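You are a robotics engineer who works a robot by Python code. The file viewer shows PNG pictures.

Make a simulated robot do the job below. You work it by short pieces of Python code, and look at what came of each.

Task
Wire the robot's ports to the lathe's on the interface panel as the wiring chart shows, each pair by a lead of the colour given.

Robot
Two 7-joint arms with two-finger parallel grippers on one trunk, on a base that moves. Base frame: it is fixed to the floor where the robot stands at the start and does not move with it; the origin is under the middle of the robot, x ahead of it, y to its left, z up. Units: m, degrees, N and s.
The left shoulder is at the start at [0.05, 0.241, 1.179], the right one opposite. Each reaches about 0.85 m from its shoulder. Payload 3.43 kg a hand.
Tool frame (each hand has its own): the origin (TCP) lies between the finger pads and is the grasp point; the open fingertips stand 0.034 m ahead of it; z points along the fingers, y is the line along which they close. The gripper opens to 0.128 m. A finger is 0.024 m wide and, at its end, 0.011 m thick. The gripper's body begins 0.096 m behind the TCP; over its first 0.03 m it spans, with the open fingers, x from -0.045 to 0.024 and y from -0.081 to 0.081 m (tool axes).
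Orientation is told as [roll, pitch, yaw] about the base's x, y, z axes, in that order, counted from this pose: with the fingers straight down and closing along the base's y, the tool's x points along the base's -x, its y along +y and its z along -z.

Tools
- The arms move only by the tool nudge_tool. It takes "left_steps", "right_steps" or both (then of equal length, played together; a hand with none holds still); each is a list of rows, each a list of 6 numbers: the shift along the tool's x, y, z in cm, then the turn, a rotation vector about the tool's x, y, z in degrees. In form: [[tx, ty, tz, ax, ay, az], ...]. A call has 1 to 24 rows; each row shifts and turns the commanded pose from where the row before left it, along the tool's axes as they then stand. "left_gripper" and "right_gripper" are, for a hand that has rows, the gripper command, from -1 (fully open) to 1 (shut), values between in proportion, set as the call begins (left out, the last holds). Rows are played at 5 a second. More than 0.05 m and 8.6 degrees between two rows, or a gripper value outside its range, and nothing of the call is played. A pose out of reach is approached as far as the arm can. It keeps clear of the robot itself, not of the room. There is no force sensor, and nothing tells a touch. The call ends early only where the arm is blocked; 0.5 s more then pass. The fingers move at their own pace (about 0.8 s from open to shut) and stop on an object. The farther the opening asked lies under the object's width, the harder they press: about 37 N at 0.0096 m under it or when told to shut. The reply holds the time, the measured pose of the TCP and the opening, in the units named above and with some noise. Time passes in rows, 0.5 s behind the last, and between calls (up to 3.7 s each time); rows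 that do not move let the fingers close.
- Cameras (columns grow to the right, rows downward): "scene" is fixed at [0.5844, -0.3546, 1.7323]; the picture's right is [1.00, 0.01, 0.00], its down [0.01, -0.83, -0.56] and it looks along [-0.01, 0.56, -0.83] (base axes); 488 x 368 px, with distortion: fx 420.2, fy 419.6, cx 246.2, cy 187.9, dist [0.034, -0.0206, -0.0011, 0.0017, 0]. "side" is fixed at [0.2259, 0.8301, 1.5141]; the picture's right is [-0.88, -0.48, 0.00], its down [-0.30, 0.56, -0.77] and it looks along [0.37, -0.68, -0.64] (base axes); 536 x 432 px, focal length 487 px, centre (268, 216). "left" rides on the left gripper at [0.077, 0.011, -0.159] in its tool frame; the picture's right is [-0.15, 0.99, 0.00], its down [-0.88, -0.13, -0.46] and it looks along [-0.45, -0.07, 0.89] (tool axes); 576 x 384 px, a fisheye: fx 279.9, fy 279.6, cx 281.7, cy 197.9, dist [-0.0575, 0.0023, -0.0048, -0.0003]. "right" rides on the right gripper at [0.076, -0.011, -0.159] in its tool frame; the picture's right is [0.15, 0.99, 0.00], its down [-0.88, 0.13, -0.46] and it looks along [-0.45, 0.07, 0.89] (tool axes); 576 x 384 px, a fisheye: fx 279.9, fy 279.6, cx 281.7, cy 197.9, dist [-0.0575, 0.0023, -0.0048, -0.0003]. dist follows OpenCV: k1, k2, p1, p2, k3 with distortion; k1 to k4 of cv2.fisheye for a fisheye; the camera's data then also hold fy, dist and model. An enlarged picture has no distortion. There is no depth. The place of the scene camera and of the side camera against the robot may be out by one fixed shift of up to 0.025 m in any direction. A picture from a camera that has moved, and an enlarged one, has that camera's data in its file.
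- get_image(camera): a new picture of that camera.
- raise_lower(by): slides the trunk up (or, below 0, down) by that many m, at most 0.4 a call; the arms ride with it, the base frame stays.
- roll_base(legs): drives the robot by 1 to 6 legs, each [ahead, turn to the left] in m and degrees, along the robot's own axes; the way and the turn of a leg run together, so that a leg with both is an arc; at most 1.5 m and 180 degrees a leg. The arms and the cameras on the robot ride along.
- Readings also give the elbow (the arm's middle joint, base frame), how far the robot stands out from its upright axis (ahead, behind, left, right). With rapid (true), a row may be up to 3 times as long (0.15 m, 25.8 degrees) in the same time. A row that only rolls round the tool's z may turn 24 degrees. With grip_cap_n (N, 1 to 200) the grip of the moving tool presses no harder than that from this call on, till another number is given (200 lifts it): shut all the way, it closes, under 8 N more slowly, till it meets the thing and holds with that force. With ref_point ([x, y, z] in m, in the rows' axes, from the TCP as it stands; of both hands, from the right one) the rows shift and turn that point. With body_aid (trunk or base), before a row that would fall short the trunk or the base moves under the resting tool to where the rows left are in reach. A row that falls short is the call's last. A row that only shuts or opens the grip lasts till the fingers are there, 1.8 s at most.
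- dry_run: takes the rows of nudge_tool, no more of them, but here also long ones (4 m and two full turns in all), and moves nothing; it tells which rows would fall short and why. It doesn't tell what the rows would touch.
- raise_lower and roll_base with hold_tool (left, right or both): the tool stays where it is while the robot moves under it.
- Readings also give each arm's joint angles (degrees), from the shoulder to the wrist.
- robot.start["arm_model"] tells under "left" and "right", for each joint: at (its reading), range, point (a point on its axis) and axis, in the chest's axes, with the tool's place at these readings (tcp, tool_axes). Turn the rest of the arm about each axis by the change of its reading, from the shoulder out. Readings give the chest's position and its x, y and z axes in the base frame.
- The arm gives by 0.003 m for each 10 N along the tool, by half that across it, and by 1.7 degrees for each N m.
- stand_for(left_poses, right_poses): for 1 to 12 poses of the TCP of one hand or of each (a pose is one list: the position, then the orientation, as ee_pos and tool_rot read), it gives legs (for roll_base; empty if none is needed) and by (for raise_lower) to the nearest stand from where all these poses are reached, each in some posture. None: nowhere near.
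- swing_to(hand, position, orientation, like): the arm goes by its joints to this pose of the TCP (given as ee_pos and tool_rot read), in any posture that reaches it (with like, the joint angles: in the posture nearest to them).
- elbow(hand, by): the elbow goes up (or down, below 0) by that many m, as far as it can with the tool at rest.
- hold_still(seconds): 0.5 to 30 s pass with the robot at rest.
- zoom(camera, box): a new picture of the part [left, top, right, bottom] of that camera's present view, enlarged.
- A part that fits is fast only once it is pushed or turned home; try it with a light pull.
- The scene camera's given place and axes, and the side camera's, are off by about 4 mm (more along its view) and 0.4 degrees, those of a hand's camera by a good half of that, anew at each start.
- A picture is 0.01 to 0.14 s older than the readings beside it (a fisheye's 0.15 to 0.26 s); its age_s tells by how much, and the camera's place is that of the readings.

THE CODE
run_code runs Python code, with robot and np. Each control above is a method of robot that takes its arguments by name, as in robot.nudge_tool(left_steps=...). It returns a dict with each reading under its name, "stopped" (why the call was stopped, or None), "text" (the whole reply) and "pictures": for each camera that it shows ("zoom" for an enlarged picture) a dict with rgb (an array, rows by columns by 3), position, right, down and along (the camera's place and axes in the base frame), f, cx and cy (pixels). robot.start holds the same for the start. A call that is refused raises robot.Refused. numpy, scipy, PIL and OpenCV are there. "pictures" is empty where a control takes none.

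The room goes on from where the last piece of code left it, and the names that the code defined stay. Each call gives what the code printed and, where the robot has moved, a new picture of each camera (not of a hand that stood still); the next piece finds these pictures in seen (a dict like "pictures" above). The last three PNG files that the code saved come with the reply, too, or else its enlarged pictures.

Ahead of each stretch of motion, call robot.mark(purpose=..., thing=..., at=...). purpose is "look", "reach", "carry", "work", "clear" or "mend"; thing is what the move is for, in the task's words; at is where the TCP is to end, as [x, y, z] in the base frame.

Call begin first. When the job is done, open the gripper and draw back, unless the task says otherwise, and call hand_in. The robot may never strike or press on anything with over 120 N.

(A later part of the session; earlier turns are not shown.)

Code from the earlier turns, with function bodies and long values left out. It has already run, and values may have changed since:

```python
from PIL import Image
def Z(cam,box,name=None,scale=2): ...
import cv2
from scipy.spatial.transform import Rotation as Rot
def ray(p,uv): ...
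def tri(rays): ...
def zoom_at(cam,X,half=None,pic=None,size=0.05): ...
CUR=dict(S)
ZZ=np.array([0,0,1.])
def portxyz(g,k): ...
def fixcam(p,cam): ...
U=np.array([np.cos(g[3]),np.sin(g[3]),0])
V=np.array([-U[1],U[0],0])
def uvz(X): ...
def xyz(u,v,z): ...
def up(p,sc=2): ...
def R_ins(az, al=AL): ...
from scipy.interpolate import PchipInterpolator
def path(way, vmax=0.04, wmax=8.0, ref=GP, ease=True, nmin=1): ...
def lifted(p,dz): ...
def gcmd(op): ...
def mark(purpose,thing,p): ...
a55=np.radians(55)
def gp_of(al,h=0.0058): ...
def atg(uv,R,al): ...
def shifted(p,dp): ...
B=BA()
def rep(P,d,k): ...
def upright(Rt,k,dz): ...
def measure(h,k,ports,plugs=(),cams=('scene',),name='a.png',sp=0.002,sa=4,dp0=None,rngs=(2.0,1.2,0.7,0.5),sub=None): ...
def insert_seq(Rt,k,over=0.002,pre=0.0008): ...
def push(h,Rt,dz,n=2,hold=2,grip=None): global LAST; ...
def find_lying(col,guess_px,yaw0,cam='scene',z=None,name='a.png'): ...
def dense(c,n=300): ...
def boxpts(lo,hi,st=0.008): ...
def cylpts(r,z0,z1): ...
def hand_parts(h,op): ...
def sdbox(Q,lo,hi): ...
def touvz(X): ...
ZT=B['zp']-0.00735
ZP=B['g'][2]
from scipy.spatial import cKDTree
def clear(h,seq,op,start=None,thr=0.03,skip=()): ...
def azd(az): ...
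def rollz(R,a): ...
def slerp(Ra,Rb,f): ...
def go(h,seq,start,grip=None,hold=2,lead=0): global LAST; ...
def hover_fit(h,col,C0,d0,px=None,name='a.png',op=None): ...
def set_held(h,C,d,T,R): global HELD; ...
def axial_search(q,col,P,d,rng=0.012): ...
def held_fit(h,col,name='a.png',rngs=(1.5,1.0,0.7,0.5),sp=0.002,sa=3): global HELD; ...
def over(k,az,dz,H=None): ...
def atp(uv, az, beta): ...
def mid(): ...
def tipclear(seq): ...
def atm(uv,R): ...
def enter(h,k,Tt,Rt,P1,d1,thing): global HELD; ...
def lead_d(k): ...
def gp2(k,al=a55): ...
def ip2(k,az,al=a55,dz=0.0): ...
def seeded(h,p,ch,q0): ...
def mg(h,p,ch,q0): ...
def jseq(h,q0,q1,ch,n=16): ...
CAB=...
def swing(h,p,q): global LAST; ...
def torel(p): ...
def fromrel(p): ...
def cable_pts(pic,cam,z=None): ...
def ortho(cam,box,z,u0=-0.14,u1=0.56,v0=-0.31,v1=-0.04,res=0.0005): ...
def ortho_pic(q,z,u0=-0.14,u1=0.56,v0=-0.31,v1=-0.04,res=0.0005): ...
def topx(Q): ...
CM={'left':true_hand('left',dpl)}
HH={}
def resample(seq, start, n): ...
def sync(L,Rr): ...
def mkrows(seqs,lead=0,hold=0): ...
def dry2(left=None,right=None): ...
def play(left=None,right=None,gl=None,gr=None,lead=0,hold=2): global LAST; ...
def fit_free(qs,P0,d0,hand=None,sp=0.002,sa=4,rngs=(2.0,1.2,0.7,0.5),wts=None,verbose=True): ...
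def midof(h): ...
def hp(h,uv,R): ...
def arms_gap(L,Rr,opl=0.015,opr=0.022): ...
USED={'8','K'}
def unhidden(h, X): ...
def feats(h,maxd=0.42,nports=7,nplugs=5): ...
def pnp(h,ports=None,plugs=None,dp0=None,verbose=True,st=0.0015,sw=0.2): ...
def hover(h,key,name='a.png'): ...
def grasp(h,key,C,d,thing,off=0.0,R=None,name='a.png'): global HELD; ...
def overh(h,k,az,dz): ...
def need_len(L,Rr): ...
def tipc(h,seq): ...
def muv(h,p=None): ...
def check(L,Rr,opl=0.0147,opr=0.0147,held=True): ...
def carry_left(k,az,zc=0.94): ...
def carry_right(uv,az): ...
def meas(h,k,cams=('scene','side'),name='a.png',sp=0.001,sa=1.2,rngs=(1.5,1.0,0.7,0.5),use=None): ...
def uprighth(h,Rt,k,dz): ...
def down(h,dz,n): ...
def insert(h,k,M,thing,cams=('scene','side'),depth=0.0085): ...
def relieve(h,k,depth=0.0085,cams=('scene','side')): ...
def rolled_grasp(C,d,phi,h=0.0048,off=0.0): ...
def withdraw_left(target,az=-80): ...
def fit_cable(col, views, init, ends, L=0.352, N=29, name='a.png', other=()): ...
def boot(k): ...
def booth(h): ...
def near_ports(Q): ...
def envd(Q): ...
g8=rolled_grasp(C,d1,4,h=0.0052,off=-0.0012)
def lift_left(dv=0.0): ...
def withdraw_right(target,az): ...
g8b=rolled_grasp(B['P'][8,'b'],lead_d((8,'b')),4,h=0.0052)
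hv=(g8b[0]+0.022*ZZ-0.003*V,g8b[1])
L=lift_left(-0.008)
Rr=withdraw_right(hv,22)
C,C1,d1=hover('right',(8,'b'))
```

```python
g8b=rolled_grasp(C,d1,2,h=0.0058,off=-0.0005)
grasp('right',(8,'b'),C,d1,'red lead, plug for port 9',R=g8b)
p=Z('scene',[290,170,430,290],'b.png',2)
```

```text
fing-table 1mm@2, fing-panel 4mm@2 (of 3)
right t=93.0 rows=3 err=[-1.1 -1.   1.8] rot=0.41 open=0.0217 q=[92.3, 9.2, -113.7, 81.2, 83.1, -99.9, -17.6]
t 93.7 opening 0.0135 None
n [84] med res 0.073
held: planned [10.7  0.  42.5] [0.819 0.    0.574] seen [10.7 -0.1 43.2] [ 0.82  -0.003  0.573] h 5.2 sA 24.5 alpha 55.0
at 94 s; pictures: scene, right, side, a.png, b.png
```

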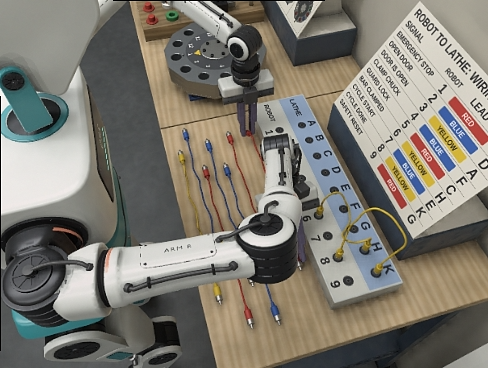

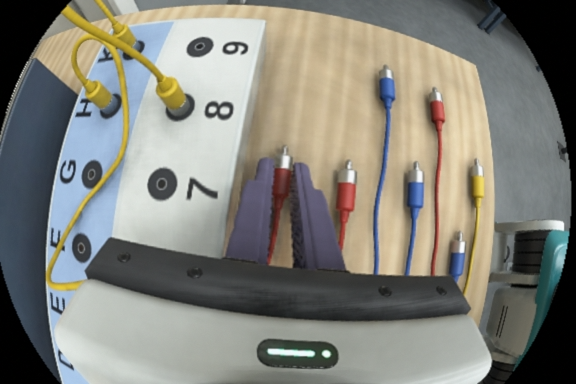

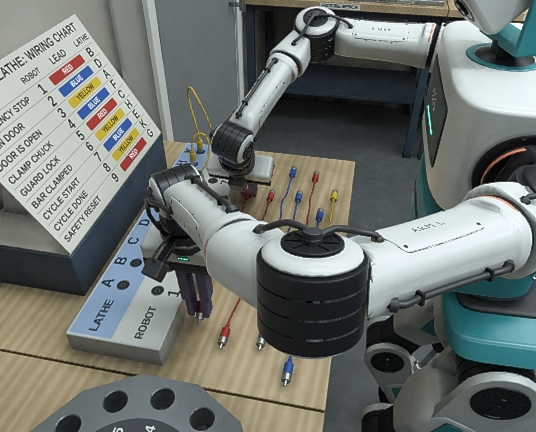

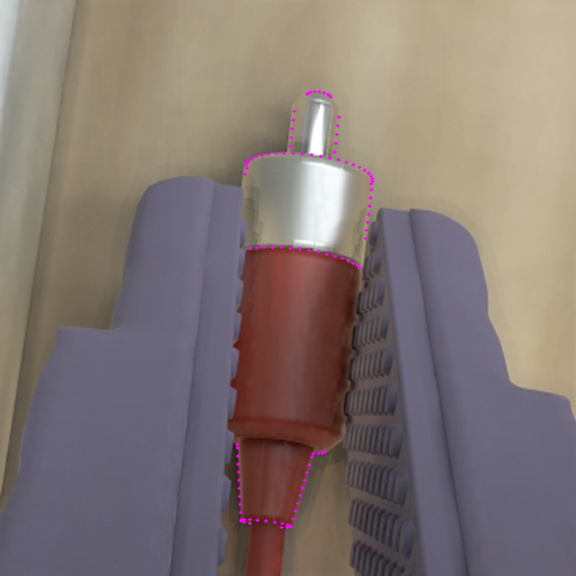

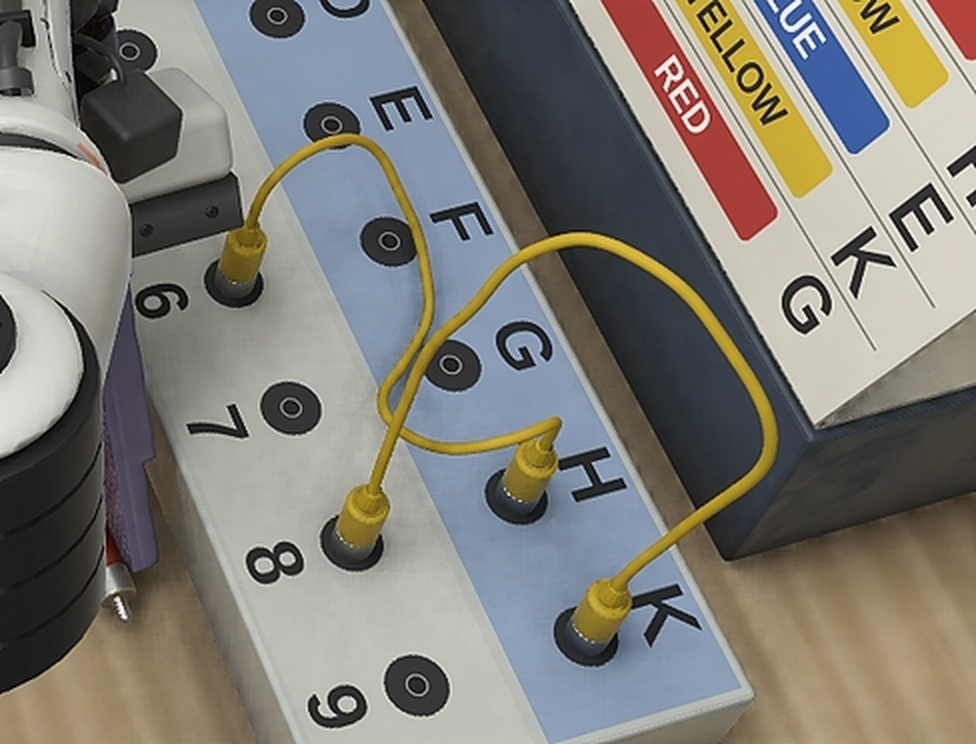

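```python
dp=pnp('right',verbose=False)
vs=[fixcam(Z('scene',[300,175,420,290]),'scene'),fixcam(Z('side',[160,80,260,200]),'side'),shifted(fixcam(CUR['right'],'right'),dp)]
big=dict(vs[2]); big['rgb']=cv2.resize(vs[2]['rgb'],None,fx=3,fy=3,interpolation=cv2.INTER_CUBIC)[:,:800]; big.update(f=big['f']*3,fy=big['fy']*3,cx=(big['cx']+.5)*3-.5,cy=(big['cy']+.5)*3-.5); vs[2]=big
Q=fit_cable('Y',vs,[boot('H')[0],(0.399,0.06,0.955),(0.395,0.04,0.95),(0.365,0.025,0.91),(0.335,0.03,0.887),(0.305,0.055,0.91),(0.28,0.055,0.955),(0.275,0.025,0.975),boot('6')[0]],[boot('H'),boot('6')],L=0.35)
print(Q.round(3).tolist()); print(near_ports(Q)); Q6=Q
Q=fit_cable('Y',vs,CAB['8K'][1:-1],[boot('8'),boot('K')],L=0.35,name='b.png'); print(Q.round(3).tolist()); Q8=Q
```

```text
drop (1, 'b') 3.8
[[0.393, 0.064, 0.925], [0.395, 0.064, 0.937], [0.398, 0.061, 0.949], [0.401, 0.054, 0.958], [0.404, 0.044, 0.963], [0.402, 0.032, 0.96], [0.398, 0.024, 0.952], [0.391, 0.02, 0.943], [0.383, 0.019, 0.933], [0.376, 0.02, 0.923], [0.371, 0.022, 0.912], [0.367, 0.026, 0.902], [0.36, 0.031, 0.893], [0.349, 0.031, 0.894], [0.344, 0.033, 0.905], [0.344, 0.037, 0.917], [0.342, 0.04, 0.929], [0.339, 0.041, 0.942], [0.335, 0.04, 0.953], [0.329, 0.038, 0.965], [0.321, 0.036, 0.975], [0.311, 0.032, 0.982], [0.3, 0.029, 0.984], [0.289, 0.023, 0.98], [0.282, 0.017, 0.972], [0.279, 0.011, 0.961], [0.279, 0.005, 0.95], [0.281, 0.002, 0.938], [0.281, 0.0, 0.925]]
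{'7': [12, 31, 11], 'G': [5, -24, 49]}
[[0.393, -0.0, 0.925], [0.392, 0.001, 0.938], [0.39, 0.002, 0.95], [0.387, 0.004, 0.962], [0.385, 0.006, 0.974], [0.383, 0.008, 0.987], [0.382, 0.011, 0.999], [0.382, 0.014, 1.011], [0.382, 0.018, 1.022], [0.382, 0.022, 1.034], [0.382, 0.027, 1.045], [0.384, 0.034, 1.055], [0.39, 0.042, 1.063], [0.399, 0.05, 1.066], [0.409, 0.057, 1.067], [0.419, 0.064, 1.065], [0.43, 0.068, 1.06], [0.439, 0.073, 1.054], [0.447, 0.078, 1.045], [0.452, 0.082, 1.035], [0.455, 0.083, 1.023], [0.456, 0.082, 1.01], [0.455, 0.08, 0.998], [0.454, 0.077, 0.986], [0.454, 0.073, 0.974], [0.452, 0.07, 0.962], [0.451, 0.068, 0.95], [0.45, 0.066, 0.937], [0.449, 0.064, 0.925]]
at 94 s; pictures: a.png, b.png
```

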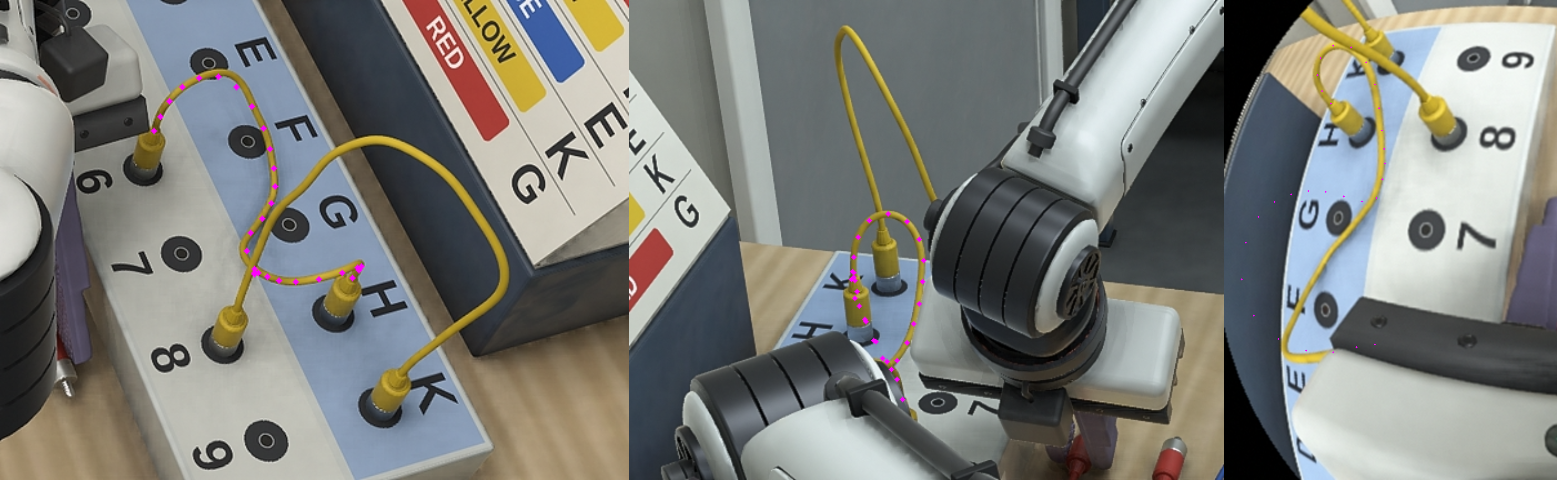

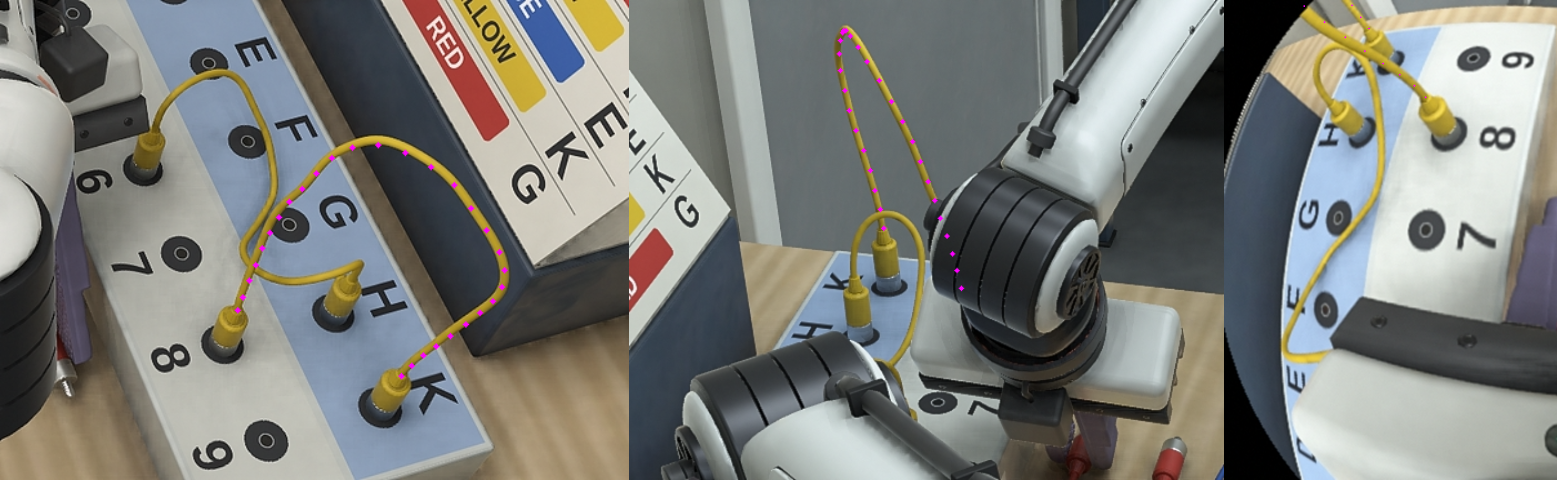

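```python
def epi(q1,c1,q2,c2):
    r2=[ray(q2,u) for u in dense(np.array(c2,float),200)]
    for u in np.array(c1,float):
        r1=ray(q1,u); es=[tri([r1,r]) for r in r2]; e=np.array([x[1][0] for x in es]); idx=[i for i in range(len(e)) if e[i]==e[max(0,i-10):i+10].min() and e[i]<0.0015]
        print(u,[uvz(es[i][0]).round(3).tolist() for i in idx])
qS=fixcam(Z('scene',[290,170,430,290]),'scene'); qR=shifted(fixcam(CUR['right'],'right'),dp)
epi(qS,np.array([(256,212),(275,180),(300,155),(345,138),(380,160),(405,205),(425,260),(430,310),(412,350),(388,385),(384,412),(410,436),(450,449)])/2,qR,[(117,55),(123,100),(127,135),(120,160),(100,190),(78,218),(60,250),(50,272),(52,285),(65,287),(82,285)])
```

```text
[128. 106.] [[0.311, -0.021, 0.99]]
[137.5  90. ] [[0.298, -0.007, 0.984]]
[150.   77.5] [[0.285, 0.01, 0.973], [0.273, 0.019, 0.952]]
[172.5  69. ] [[0.265, 0.042, 0.941]]
[190.  80.] [[0.269, 0.056, 0.927], [0.248, 0.074, 0.889]]
[202.5 102.5] [[0.28, 0.066, 0.908]]
[212.5 130. ] [[0.295, 0.072, 0.889]]
[215. 155.] [[0.311, 0.069, 0.878]]
[206. 175.] [[0.326, 0.054, 0.882]]
[194.  192.5] [[0.378, 0.002, 0.972], [0.343, 0.034, 0.894]]
[192. 206.] [[0.366, 0.016, 0.926], [0.358, 0.023, 0.906]]
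[205. 218.] [[0.374, 0.024, 0.918], [0.361, 0.037, 0.886]]
[225.  224.5] [[0.395, 0.022, 0.949], [0.354, 0.064, 0.848]]
at 94 s; pictures: 984_zoom.png
```

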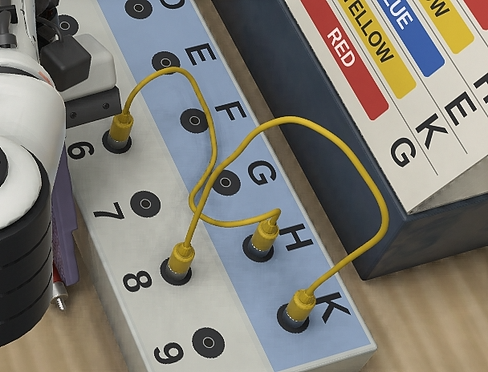

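```python
CAB['8K']=Q8; CAB['6H']=np.vstack([Q6[:13],[(0.345,0.033,0.888),(0.325,0.05,0.887),(0.305,0.062,0.893),(0.29,0.062,0.91),(0.275,0.055,0.935),(0.27,0.04,0.952),(0.275,0.015,0.955),(0.28,0,0.925)]])
def joint_path(wl,wr,vmax=0.04,wmax=8.0):
    # two hands through matching waypoints, on one clock
    n=len(wl); out={}; seg=np.zeros(n-1); data={}
    for h,way in(('left',wl),('right',wr)):
        Ps=np.array([T+R@midof(h) for T,R in way]); qs=Rot.from_matrix(np.array([w[1] for w in way])).as_quat()
        for i in range(1,n):
            if qs[i]@qs[i-1]<0: qs[i]*=-1
        ang=np.degrees([Rot.from_matrix(way[i][1].T@way[i+1][1]).magnitude() for i in range(n-1)])
        seg=np.maximum(seg,np.maximum(np.linalg.norm(np.diff(Ps,axis=0),axis=1)/vmax,ang/wmax)); data[h]=(Ps,qs)
    t=np.r_[0,np.cumsum(seg)]; tt=np.linspace(0,t[-1],800); ds=np.zeros(799); fn={}
    for h,(Ps,qs) in data.items():
        fp,fq_=PchipInterpolator(t,Ps),PchipInterpolator(t,qs); fn[h]=(fp,fq_); Rd=Rot.from_quat(fq_(tt)); Td=fp(tt)-Rd.apply(midof(h))
        ds=np.maximum(ds,np.maximum(np.linalg.norm(np.diff(Td,axis=0),axis=1)/vmax,np.degrees((Rd[:-1].inv()*Rd[1:]).magnitude())/wmax))
    s=np.r_[0,np.cumsum(ds+1e-12)]; w=np.ones(int(np.ceil(s[-1]+1.3))); w[0]=.55; w[-1]=.35; w[-2]=.75
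    while s[-1]/w.sum()>1.03: w=np.insert(w,len(w)//2,1.)
    tk=np.interp(np.cumsum(w)/w.sum()*s[-1],s,tt)
    for h,(fp,fq_) in fn.items():
        Rs=Rot.from_quat(fq_(tk)).as_matrix(); out[h]=[(p-R@midof(h),R) for p,R in zip(fp(tk),Rs)]
    return out['left'],out['right']
RL=overh('left','G',-82,0)[1]; RR=overh('right','9',30,0)[1]; l0,r0=muv('left'),muv('right'); Rl,Rr0=CM['left'][1],CM['right'][1]
wl=[CM['left'],hp('left',l0+[0.02,0,0.015],slerp(Rl,RL,.1)),hp('left',(0.11,-0.04,0.975),slerp(Rl,RL,.6)),hp('left',(0.19,0.035,1.025),slerp(Rl,RL,.92)),hp('left',(0.29,0.062,1.025),RL),hp('left',(0.336,0.064,0.985),RL)]
wr=[CM['right'],hp('right',r0+[0,-0.006,0.022],slerp(Rr0,RR,.06)),hp('right',(0.39,-0.095,0.955),slerp(Rr0,RR,.5)),hp('right',(0.42,-0.095,1.01),slerp(Rr0,RR,.85)),hp('right',(0.445,-0.1,1.015),RR),hp('right',(0.45,-0.095,0.98),RR)]
L,Rr=joint_path(wl,wr); check(L,Rr)
```

```text
rows 17 17 every row is in reach
 L fing-panel 17mm@0 (of 17) {'table': 29}
 R fing-table 6mm@0, fing-panel 9mm@0, body-plugs 28mm@0, body-6H 27mm@0 (of 17) {'table': 20}
 gap [148, 179, 213, 241, 257, 264, 266, 258, 253, 249, 245, 237, 223, 207, 188, 176, 170]
 cable needed [327, 311, 300, 292, 286, 282, 279, 277, 278, 281, 284, 285, 278, 267, 248, 235, 229]
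at 94 s; pictures: scene, side
```

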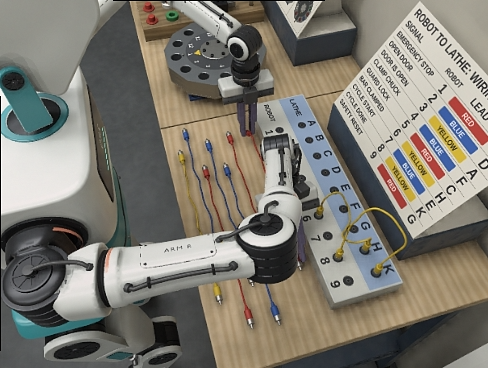

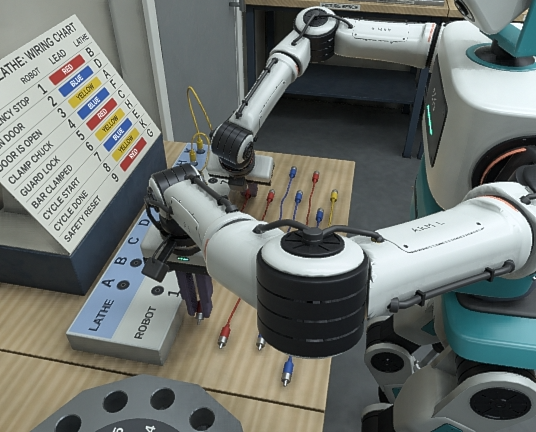

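```python
mark('carry','red lead, plugs for ports G and 9',overh('left','G',-82,0)); play(L,Rr)
def hzoom(h,X,half=70): 
    return zoom_at(h,X,half=half)
p=Z('scene',[290,160,430,300],'a.png',2)
dp=pnp('left'); q=shifted(fixcam(zoom_at('left',portxyz(B['g'],'G')-0.02*U+0.02*ZZ,half=100),'left'),dp); Image.fromarray(up(q)).save('b.png'); qL=q
```

```text
left t=97.7 rows=19 err=[-0.5 -1.4 -0.6] rot=0.50 open=0.0135 q=[84.8, 7.4, -90.0, 50.3, 130.5, -47.3, -58.5]
right t=97.7 rows=19 err=[-1.7 -0.2  0.2] rot=0.12 open=0.0135 q=[90.4, 96.5, -103.0, 136.7, 61.7, -28.2, 23.2]
left dt [ 1.   2.  -0.7] dw [0.3  0.01 0.03] sd [0.31 0.41 0.38] F:0.08 G:0.02 7:0.12 6b:0.16 4b:0.23
at 98 s; pictures: scene, right, left, side, a.png, b.png
```

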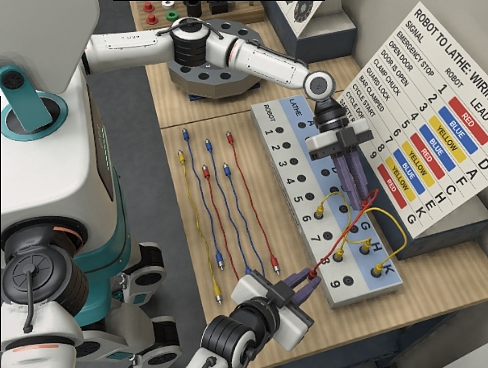

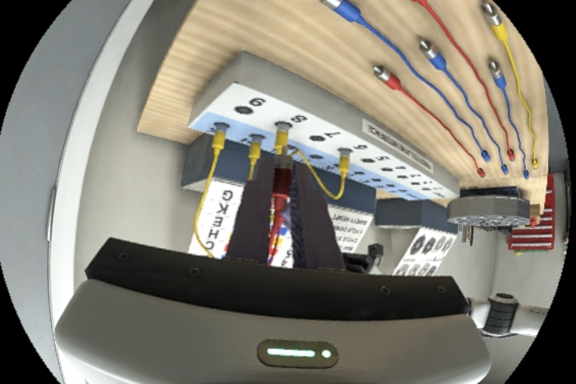

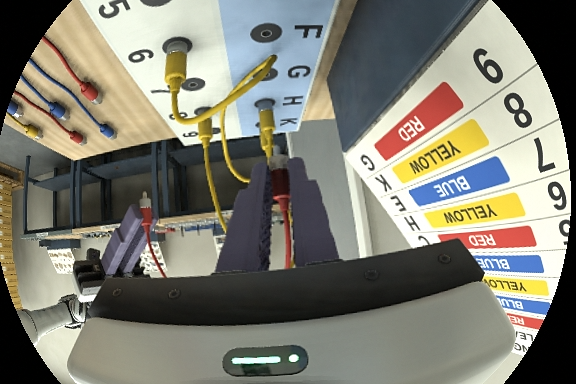

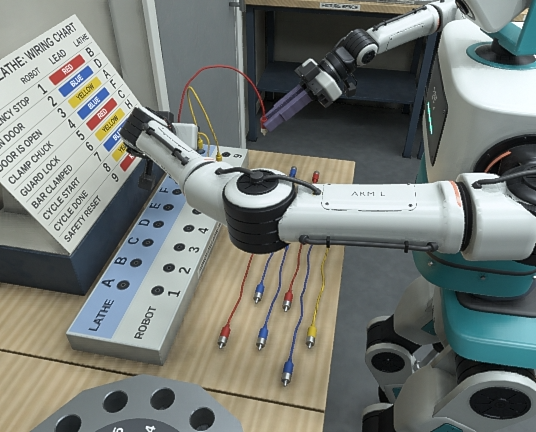

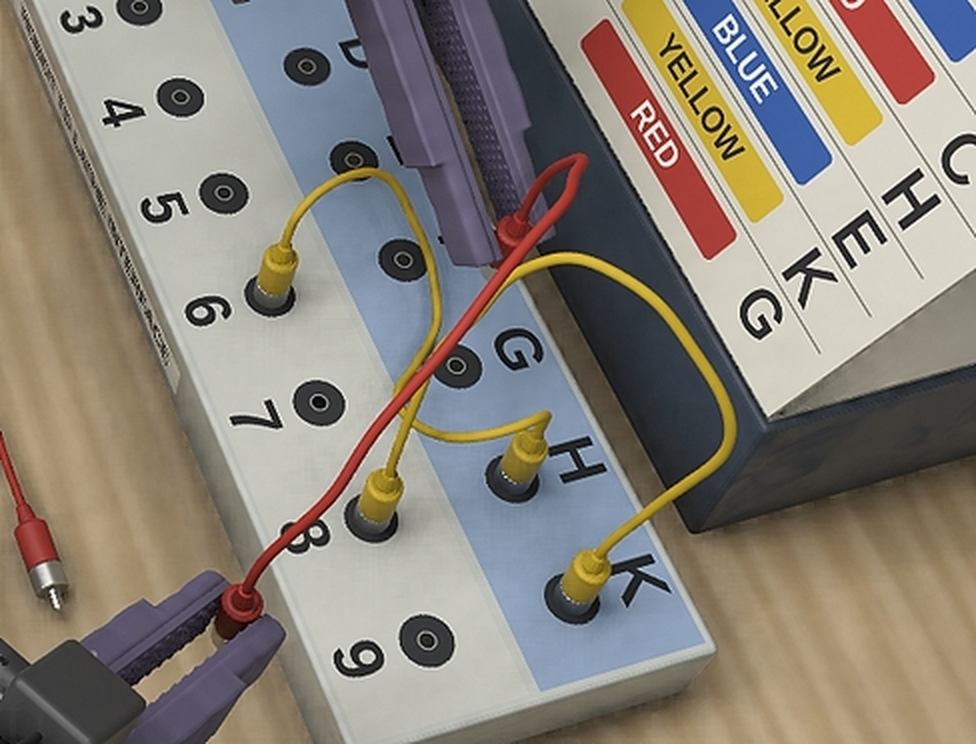

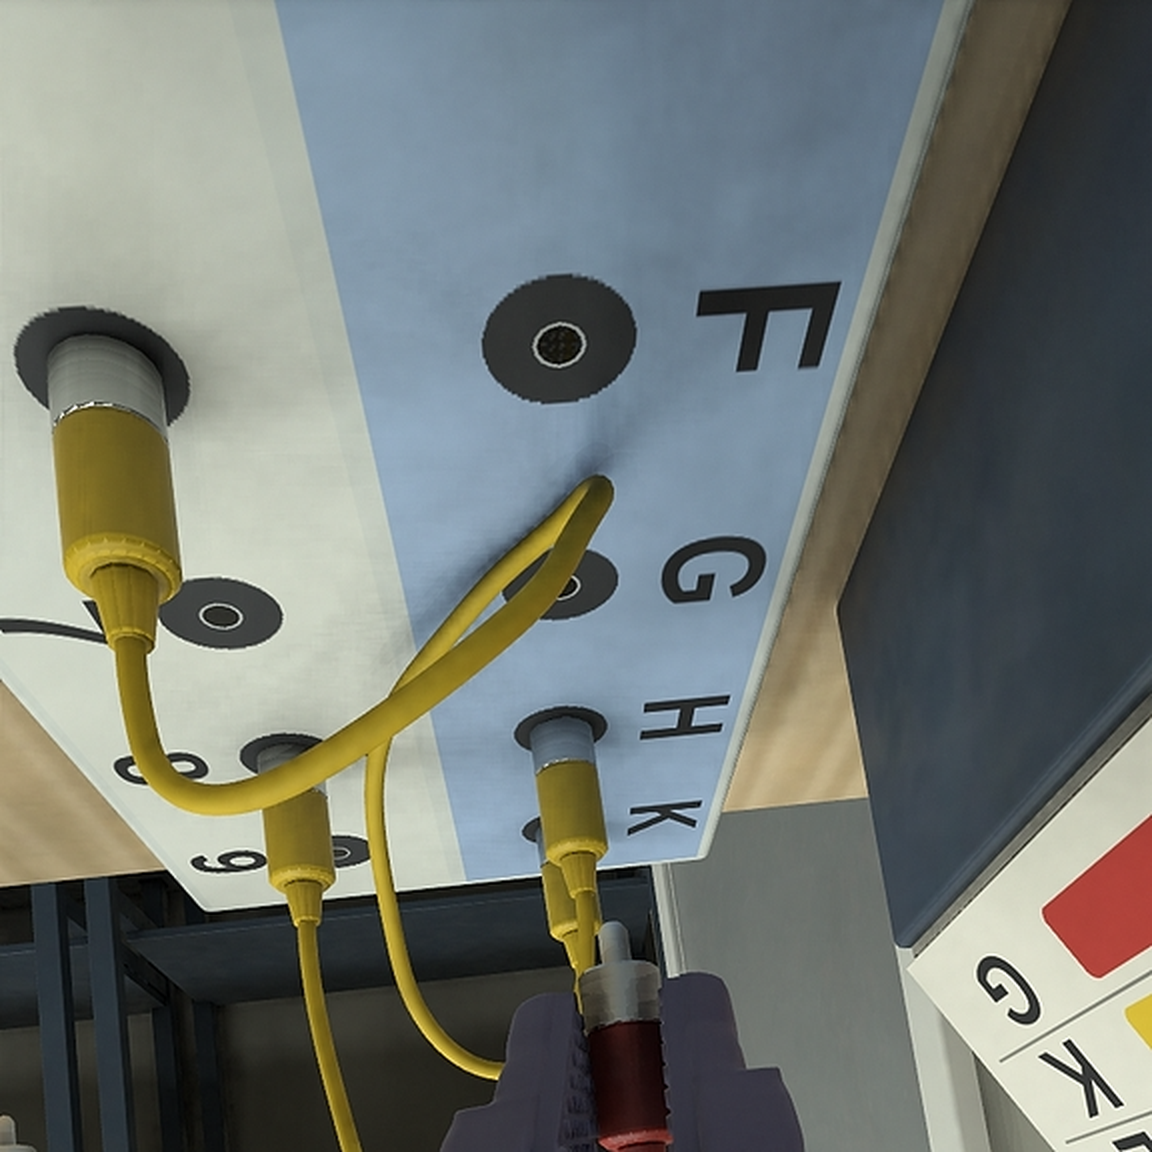

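```python
dpr=pnp('right',verbose=False)
vs=[fixcam(Z('scene',[300,175,420,290]),'scene'),qL,shifted(fixcam(zoom_at('right',xyz(0.32,0.03,0.92),half=70),'right'),dpr)]
Q6=fit_cable('Y',vs,CAB['6H'],[boot('H'),boot('6')],L=0.35,name='c.png'); print(Q6.round(3).tolist(),near_ports(Q6)); CAB['6H']=Q6
tl=overh('left','G',-82,0.0145); tr=overh('right','9',30,0.0145)
L,Rr=joint_path([CM['left'],lifted(tl,0.03),tl],[CM['right'],hp('right',muv('right',tr)+[0,-0.012,0.03],RR),tr],vmax=0.03); check(L,Rr)
```

```text
[[0.393, 0.064, 0.925], [0.396, 0.063, 0.937], [0.4, 0.056, 0.946], [0.403, 0.045, 0.953], [0.402, 0.034, 0.956], [0.397, 0.024, 0.951], [0.39, 0.02, 0.942], [0.382, 0.02, 0.932], [0.376, 0.019, 0.921], [0.373, 0.02, 0.909], [0.368, 0.024, 0.898], [0.361, 0.032, 0.893], [0.35, 0.038, 0.892], [0.338, 0.043, 0.893], [0.329, 0.051, 0.89], [0.321, 0.06, 0.888], [0.311, 0.066, 0.889], [0.3, 0.069, 0.893], [0.29, 0.069, 0.9], [0.281, 0.067, 0.908], [0.274, 0.063, 0.918], [0.269, 0.057, 0.928], [0.266, 0.05, 0.937], [0.267, 0.04, 0.945], [0.269, 0.029, 0.95], [0.273, 0.018, 0.952], [0.277, 0.007, 0.948], [0.28, 0.001, 0.937], [0.281, 0.0, 0.925]] {'7': [30, 26, 13], 'E': [43, -11, 50], 'F': [-1, 2, 26], 'G': [-11, -10, 6]}
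rows 6 6 every row is in reach
 L fing-panel 19mm@5, fing-plugs 27mm@5, fing-6H -1mm@5 (of 6) {'panel': [69, 63, 51, 32, 14, 5], '6H': 12}
 R fing-panel 20mm@5 (of 6) {'panel': [72, 60, 49, 32, 14, 5]}
 gap [158, 138, 120, 108, 105, 104]
 cable needed [218, 198, 181, 168, 164, 163]
at 98 s; pictures: scene, side, c.png
```

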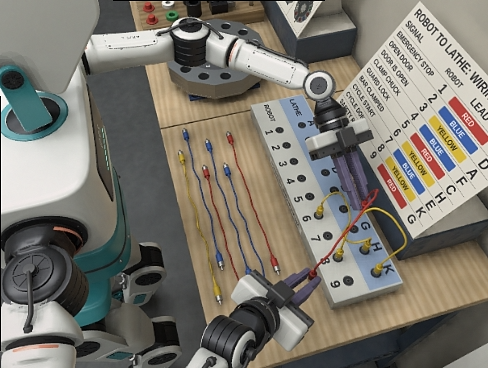

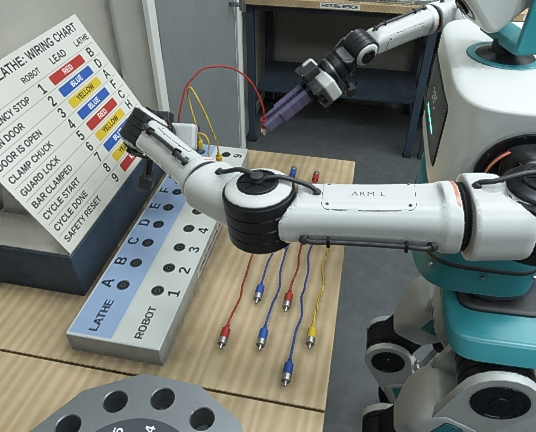

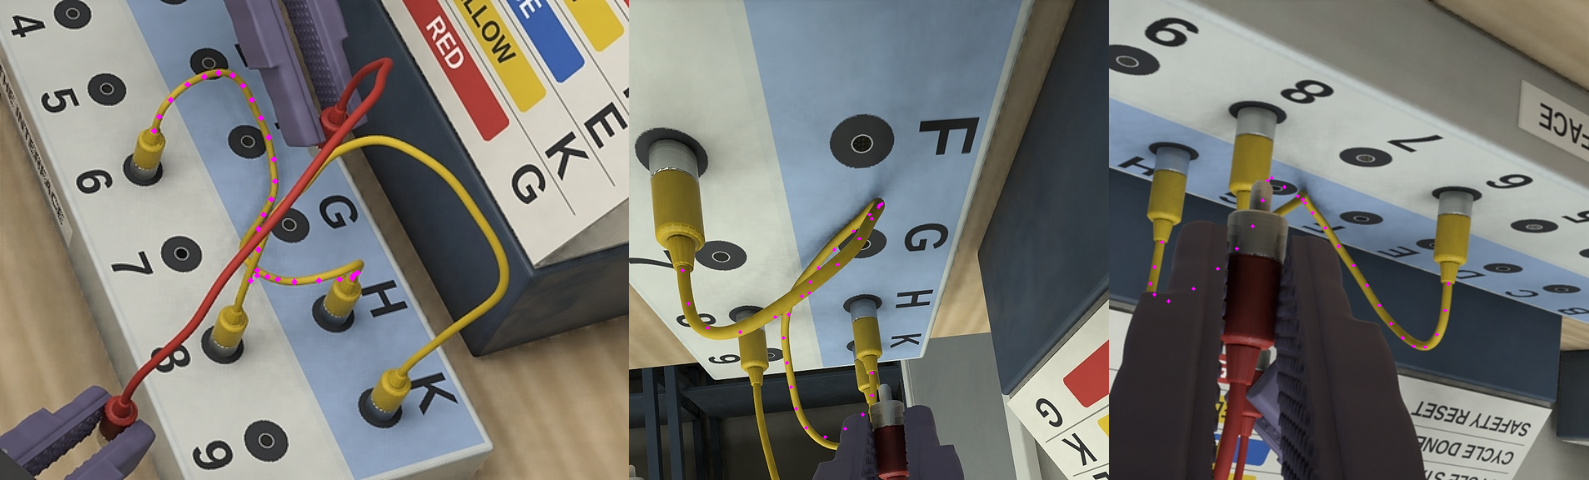

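```python
play(L,Rr)
M=meas('left','G',cams=('scene','right'[:0] or 'side'))
p=Z('scene',[310,170,430,290],'c.png',2)
```

```text
left t=99.5 rows=8 err=[ 0.2 -0.9 -0. ] rot=0.27 open=0.0135 q=[78.5, 4.7, -90.4, 44.8, 131.2, -45.6, -65.8]
right t=99.5 rows=8 err=[-1.5  0.5  1.1] rot=0.28 open=0.0135 q=[82.0, 77.3, -102.9, 115.3, 54.1, -19.3, 29.6]
left dt [ 1.   2.  -1.3] dw [ 0.13 -0.06  0.04] sd [0.1  0.23 0.17] E:0.09 5:0.05 F:0.03 7:0.24 6b:0.25 4b:0.54 1b:0.21
 rigid tip-port uvz mm [1.11 1.28 3.67] tilt(u,v) deg [-0.2  0.1] sleeve gap 13.12
 hand  tip-port uvz mm [1.02 1.25 3.78] tilt(u,v) deg [-0.2  0.2] sleeve gap 13.23
at 100 s; pictures: scene, right, left, side, a.png, c.png
```

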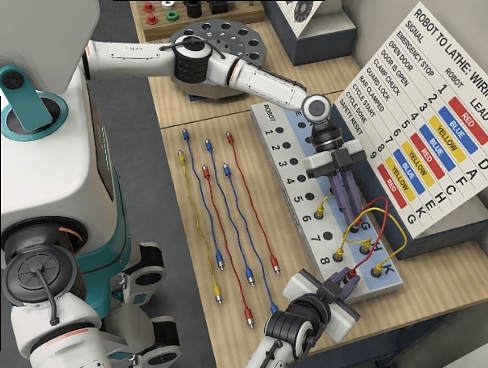

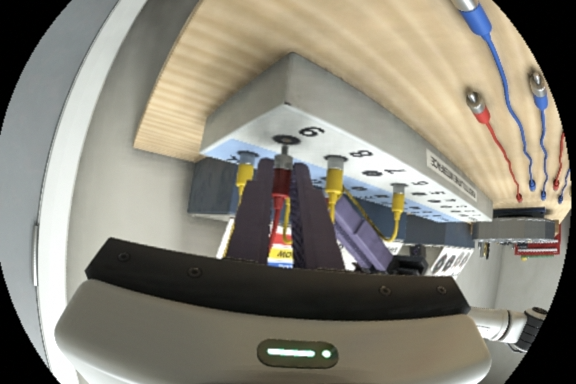

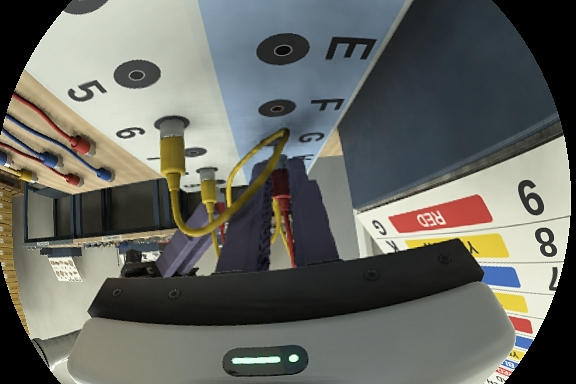

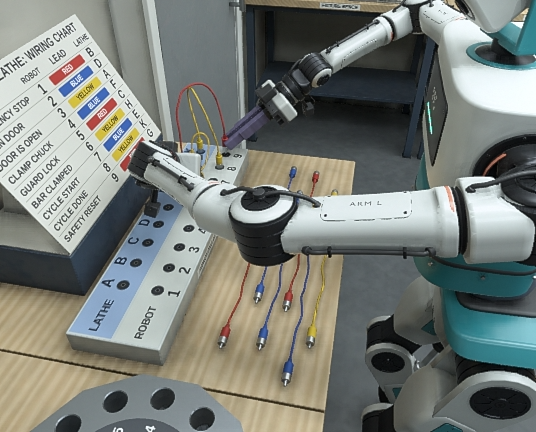

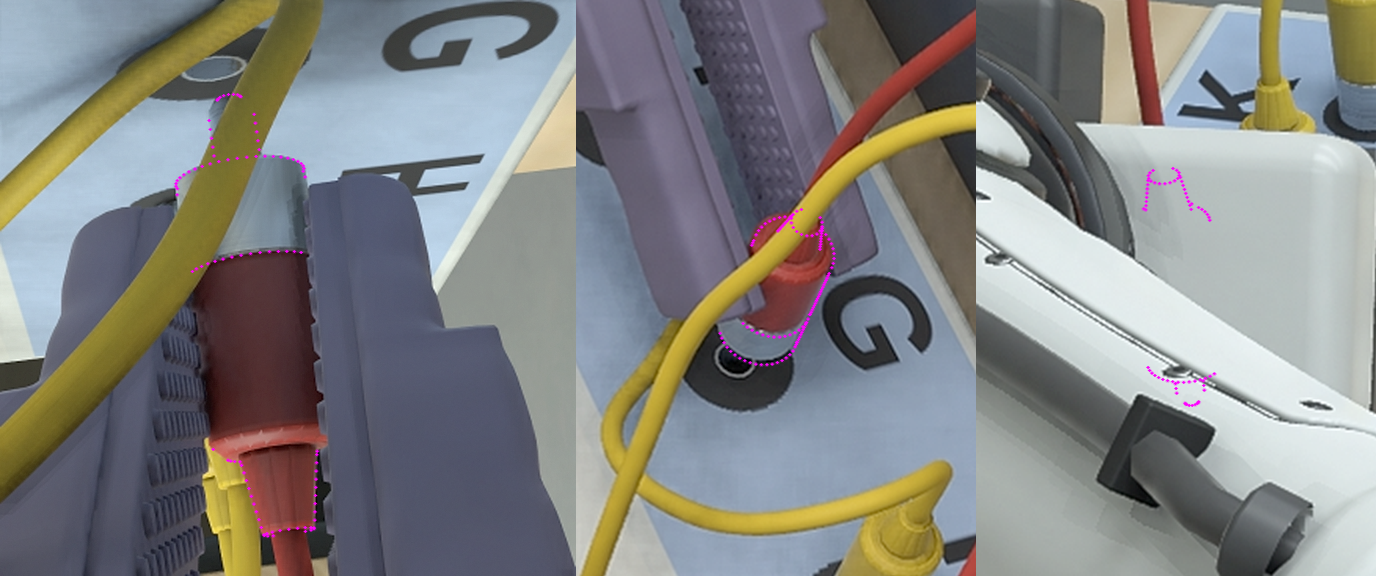

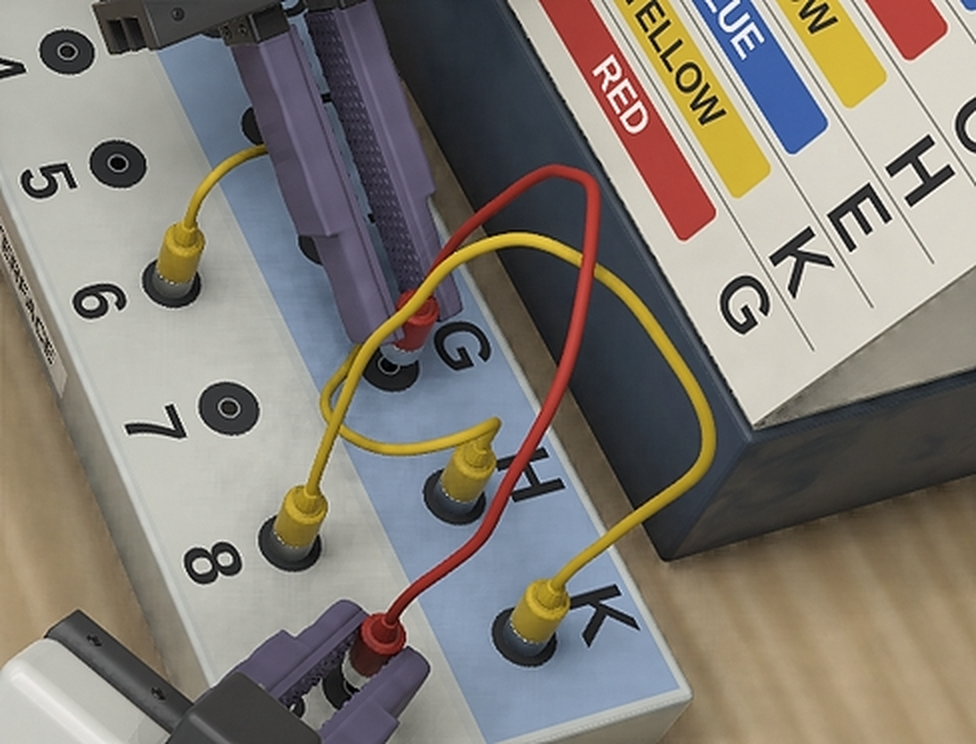

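```python
M,ok=insert('left','G',M,'red lead, plug into port G',cams=('scene',)); print(ok)
if ok: ok=relieve('left','G',cams=('scene',))
if ok: MR=meas('right','9',name='c.png')
```

```text
left t=100.6 rows=5 err=[-2.  -1.   4.8] rot=0.68 open=0.0135 q=[77.0, 4.9, -89.4, 44.4, 131.3, -45.4, -67.3]
left dt [ 1.8  0.8 -0.8] dw [0.16 0.15 0.06] sd [0.1  0.24 0.16] E:0.08 5:0.05 F:0.03 7:0.30 6b:0.22 4b:0.44 5b:0.37 1b:0.39
 rigid tip-port uvz mm [ 0.17 -0.04 -1.68] tilt(u,v) deg [0.5 0.2] sleeve gap 7.78
 hand  tip-port uvz mm [ 0.27  0.01 -1.7 ] tilt(u,v) deg [0.8 0.2] sleeve gap 7.75
left t=102.1 rows=7 err=[-1.7 -1.   9.7] rot=1.15 open=0.0135 q=[75.8, 4.5, -88.4, 43.2, 131.4, -45.6, -69.0]
left dt [ 1.5  0.9 -1.5] dw [ 0.14  0.   -0.08] sd [0.1  0.24 0.14] E:0.05 5:0.07 F:0.06 7:0.23 9:0.02 6b:0.53
 rigid tip-port uvz mm [ 0.61 -0.1  -9.18] tilt(u,v) deg [1.1 0.2] sleeve gap 0.28
 hand  tip-port uvz mm [ 0.4  -0.08 -9.07] tilt(u,v) deg [1.3 0.2] sleeve gap 0.38
True
left t=103.0 rows=4 err=[-1.  -1.5  0.1] rot=0.28 open=0.0135 q=[76.5, 4.6, -89.0, 43.9, 130.5, -45.6, -67.3]
left dt [ 1.4  1.5 -1.5] dw [ 0.11 -0.06 -0.07] sd [0.1  0.23 0.14] E:0.05 5:0.08 F:0.06 7:0.27 9:0.03 6b:0.62
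 rigid tip-port uvz mm [ 0.54 -0.17 -9.21] tilt(u,v) deg [ 0.2 -0.1] sleeve gap 0.24
 hand  tip-port uvz mm [ 0.34 -0.27 -9.12] tilt(u,v) deg [ 0.3 -0.2] sleeve gap 0.33
holds
right dt [-0.1  0.7 -1.4] dw [ 0.12 -0.06  0.08] sd [0.29 0.33 0.21] 9:0.02 7:0.07 F:0.04 5:0.10 E:0.09 4:0.13 6b:0.50
 rigid tip-port uvz mm [0.47 0.4  4.71] tilt(u,v) deg [0.1 0.1] sleeve gap 14.17
 hand  tip-port uvz mm [0.35 0.53 4.75] tilt(u,v) deg [ 0.2 -0. ] sleeve gap 14.20
 all   tip-port uvz mm [0.58 0.11 4.77] tilt(u,v) deg [ 0.6 -0.8] sleeve gap 14.22 ['scene', 'side']
at 103 s; pictures: scene, left, side, a.png, b.png, c.png
```

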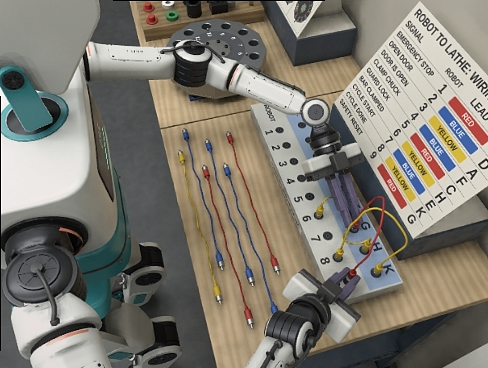

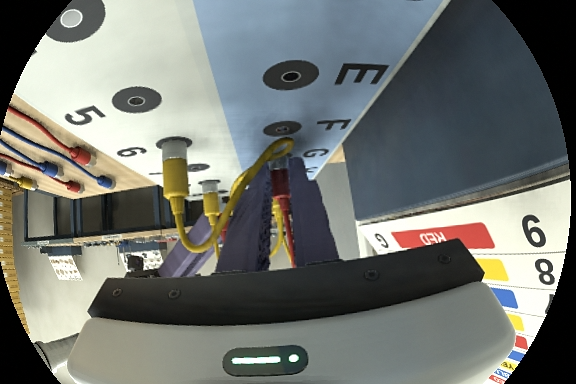

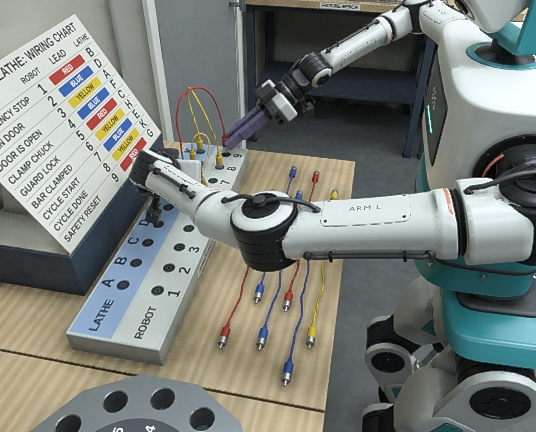

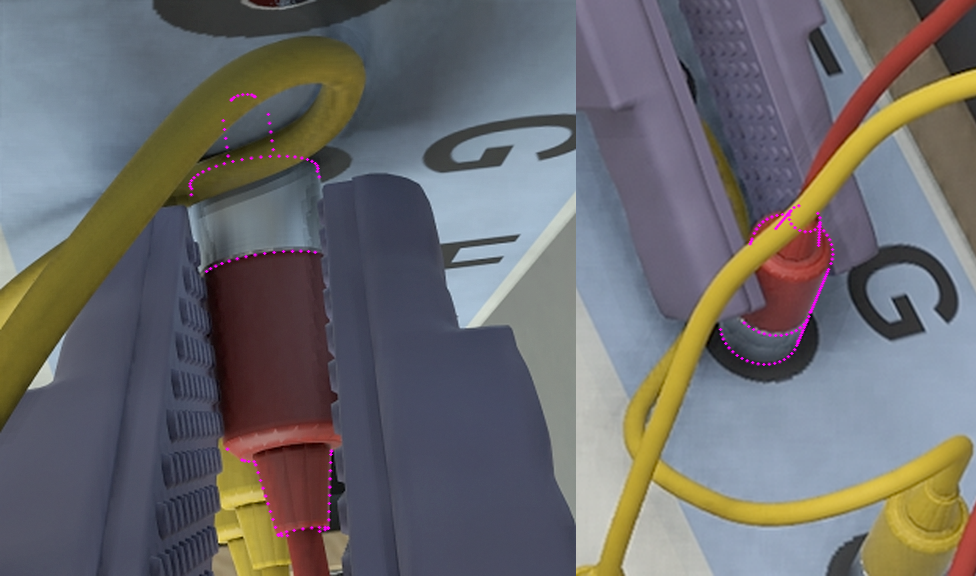

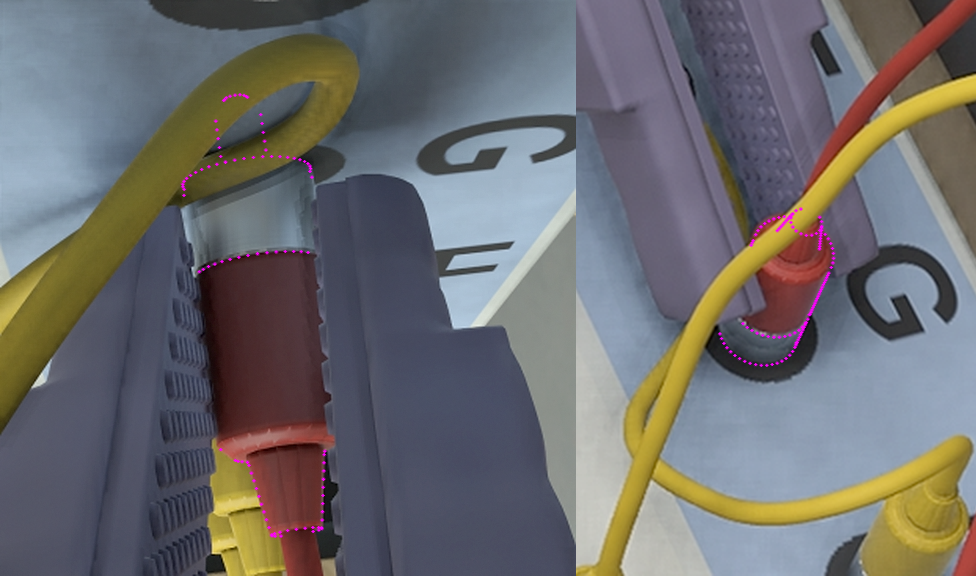

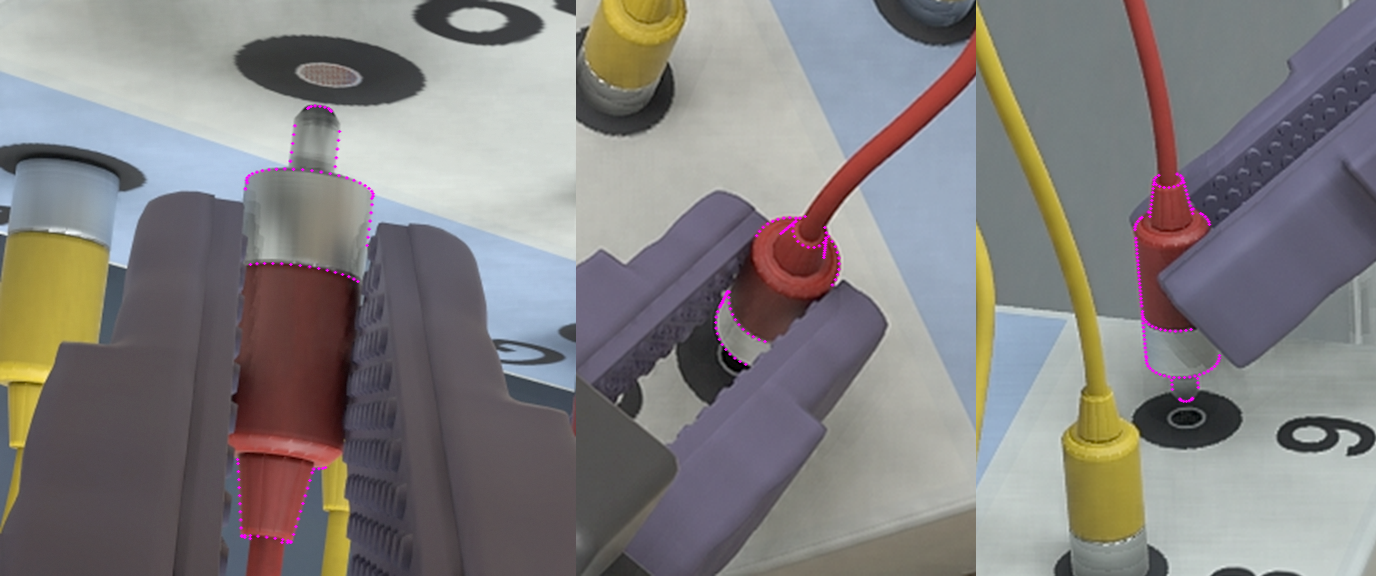

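```python
MR,ok=insert('right','9',MR,'red lead, plug into port 9'); print(ok)
if ok: ok=relieve('right','9')
```

```text
right t=104.2 rows=5 err=[-0.7 -0.2  5.4] rot=0.47 open=0.0135 q=[78.9, 77.3, -101.9, 114.7, 49.1, -16.4, 33.4]
right dt [ 0.8  0.1 -2. ] dw [ 0.07 -0.02 -0.06] sd [0.28 0.41 0.26] 7:0.04 F:0.04 5:0.04 E:0.07 4:0.09 3:0.06 6b:0.58
 rigid tip-port uvz mm [-0.2   0.12 -2.33] tilt(u,v) deg [-0.4  0.3] sleeve gap 7.12
 hand  tip-port uvz mm [-0.32  0.44 -2.45] tilt(u,v) deg [-0.3  0.3] sleeve gap 7.00
 all   tip-port uvz mm [-0.18 -0.03 -2.36] tilt(u,v) deg [-0.4  0.2] sleeve gap 7.09 ['scene', 'side']
right t=105.7 rows=7 err=[-0.7 -1.5  9.1] rot=1.02 open=0.0135 q=[76.2, 77.0, -100.6, 114.0, 45.0, -15.1, 36.4]
right dt [ 1.   1.  -0.9] dw [ 0.12 -0.01  0.02] sd [0.18 0.28 0.23] 7:0.09 F:0.04 5:0.10 E:0.08 4:0.16 3:0.03 5b:0.21 6b:0.39
 rigid tip-port uvz mm [-0.11  0.17 -9.17] tilt(u,v) deg [-0.6  0.9] sleeve gap 0.29
 hand  tip-port uvz mm [-0.54  0.74 -9.2 ] tilt(u,v) deg [-0.8  1.1] sleeve gap 0.25
 all   tip-port uvz mm [-0.34  0.13 -9.04] tilt(u,v) deg [-0.8  0.8] sleeve gap 0.41 ['scene', 'side']
True
right t=106.6 rows=4 err=[ 0.5 -1.3 -1.6] rot=0.35 open=0.0135 q=[77.8, 76.9, -101.4, 114.4, 48.0, -16.5, 34.3]
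right dt [-0.5  1.4  0.4] dw [ 0.21 -0.    0.05] sd [0.18 0.28 0.24] 7:0.10 F:0.05 5:0.01 E:0.14 4:0.06 3:0.06 5b:0.20 6b:0.36
 rigid tip-port uvz mm [-0.07  0.03 -9.23] tilt(u,v) deg [-0.2 -0.1] sleeve gap 0.23
 hand  tip-port uvz mm [-0.55  0.78 -9.36] tilt(u,v) deg [-0.5  0.1] sleeve gap 0.09
 all   tip-port uvz mm [-0.25  0.07 -9.14] tilt(u,v) deg [-0.4 -0.2] sleeve gap 0.31 ['scene', 'side']
holds
at 107 s; pictures: scene, right, side, a.png, b.png
```

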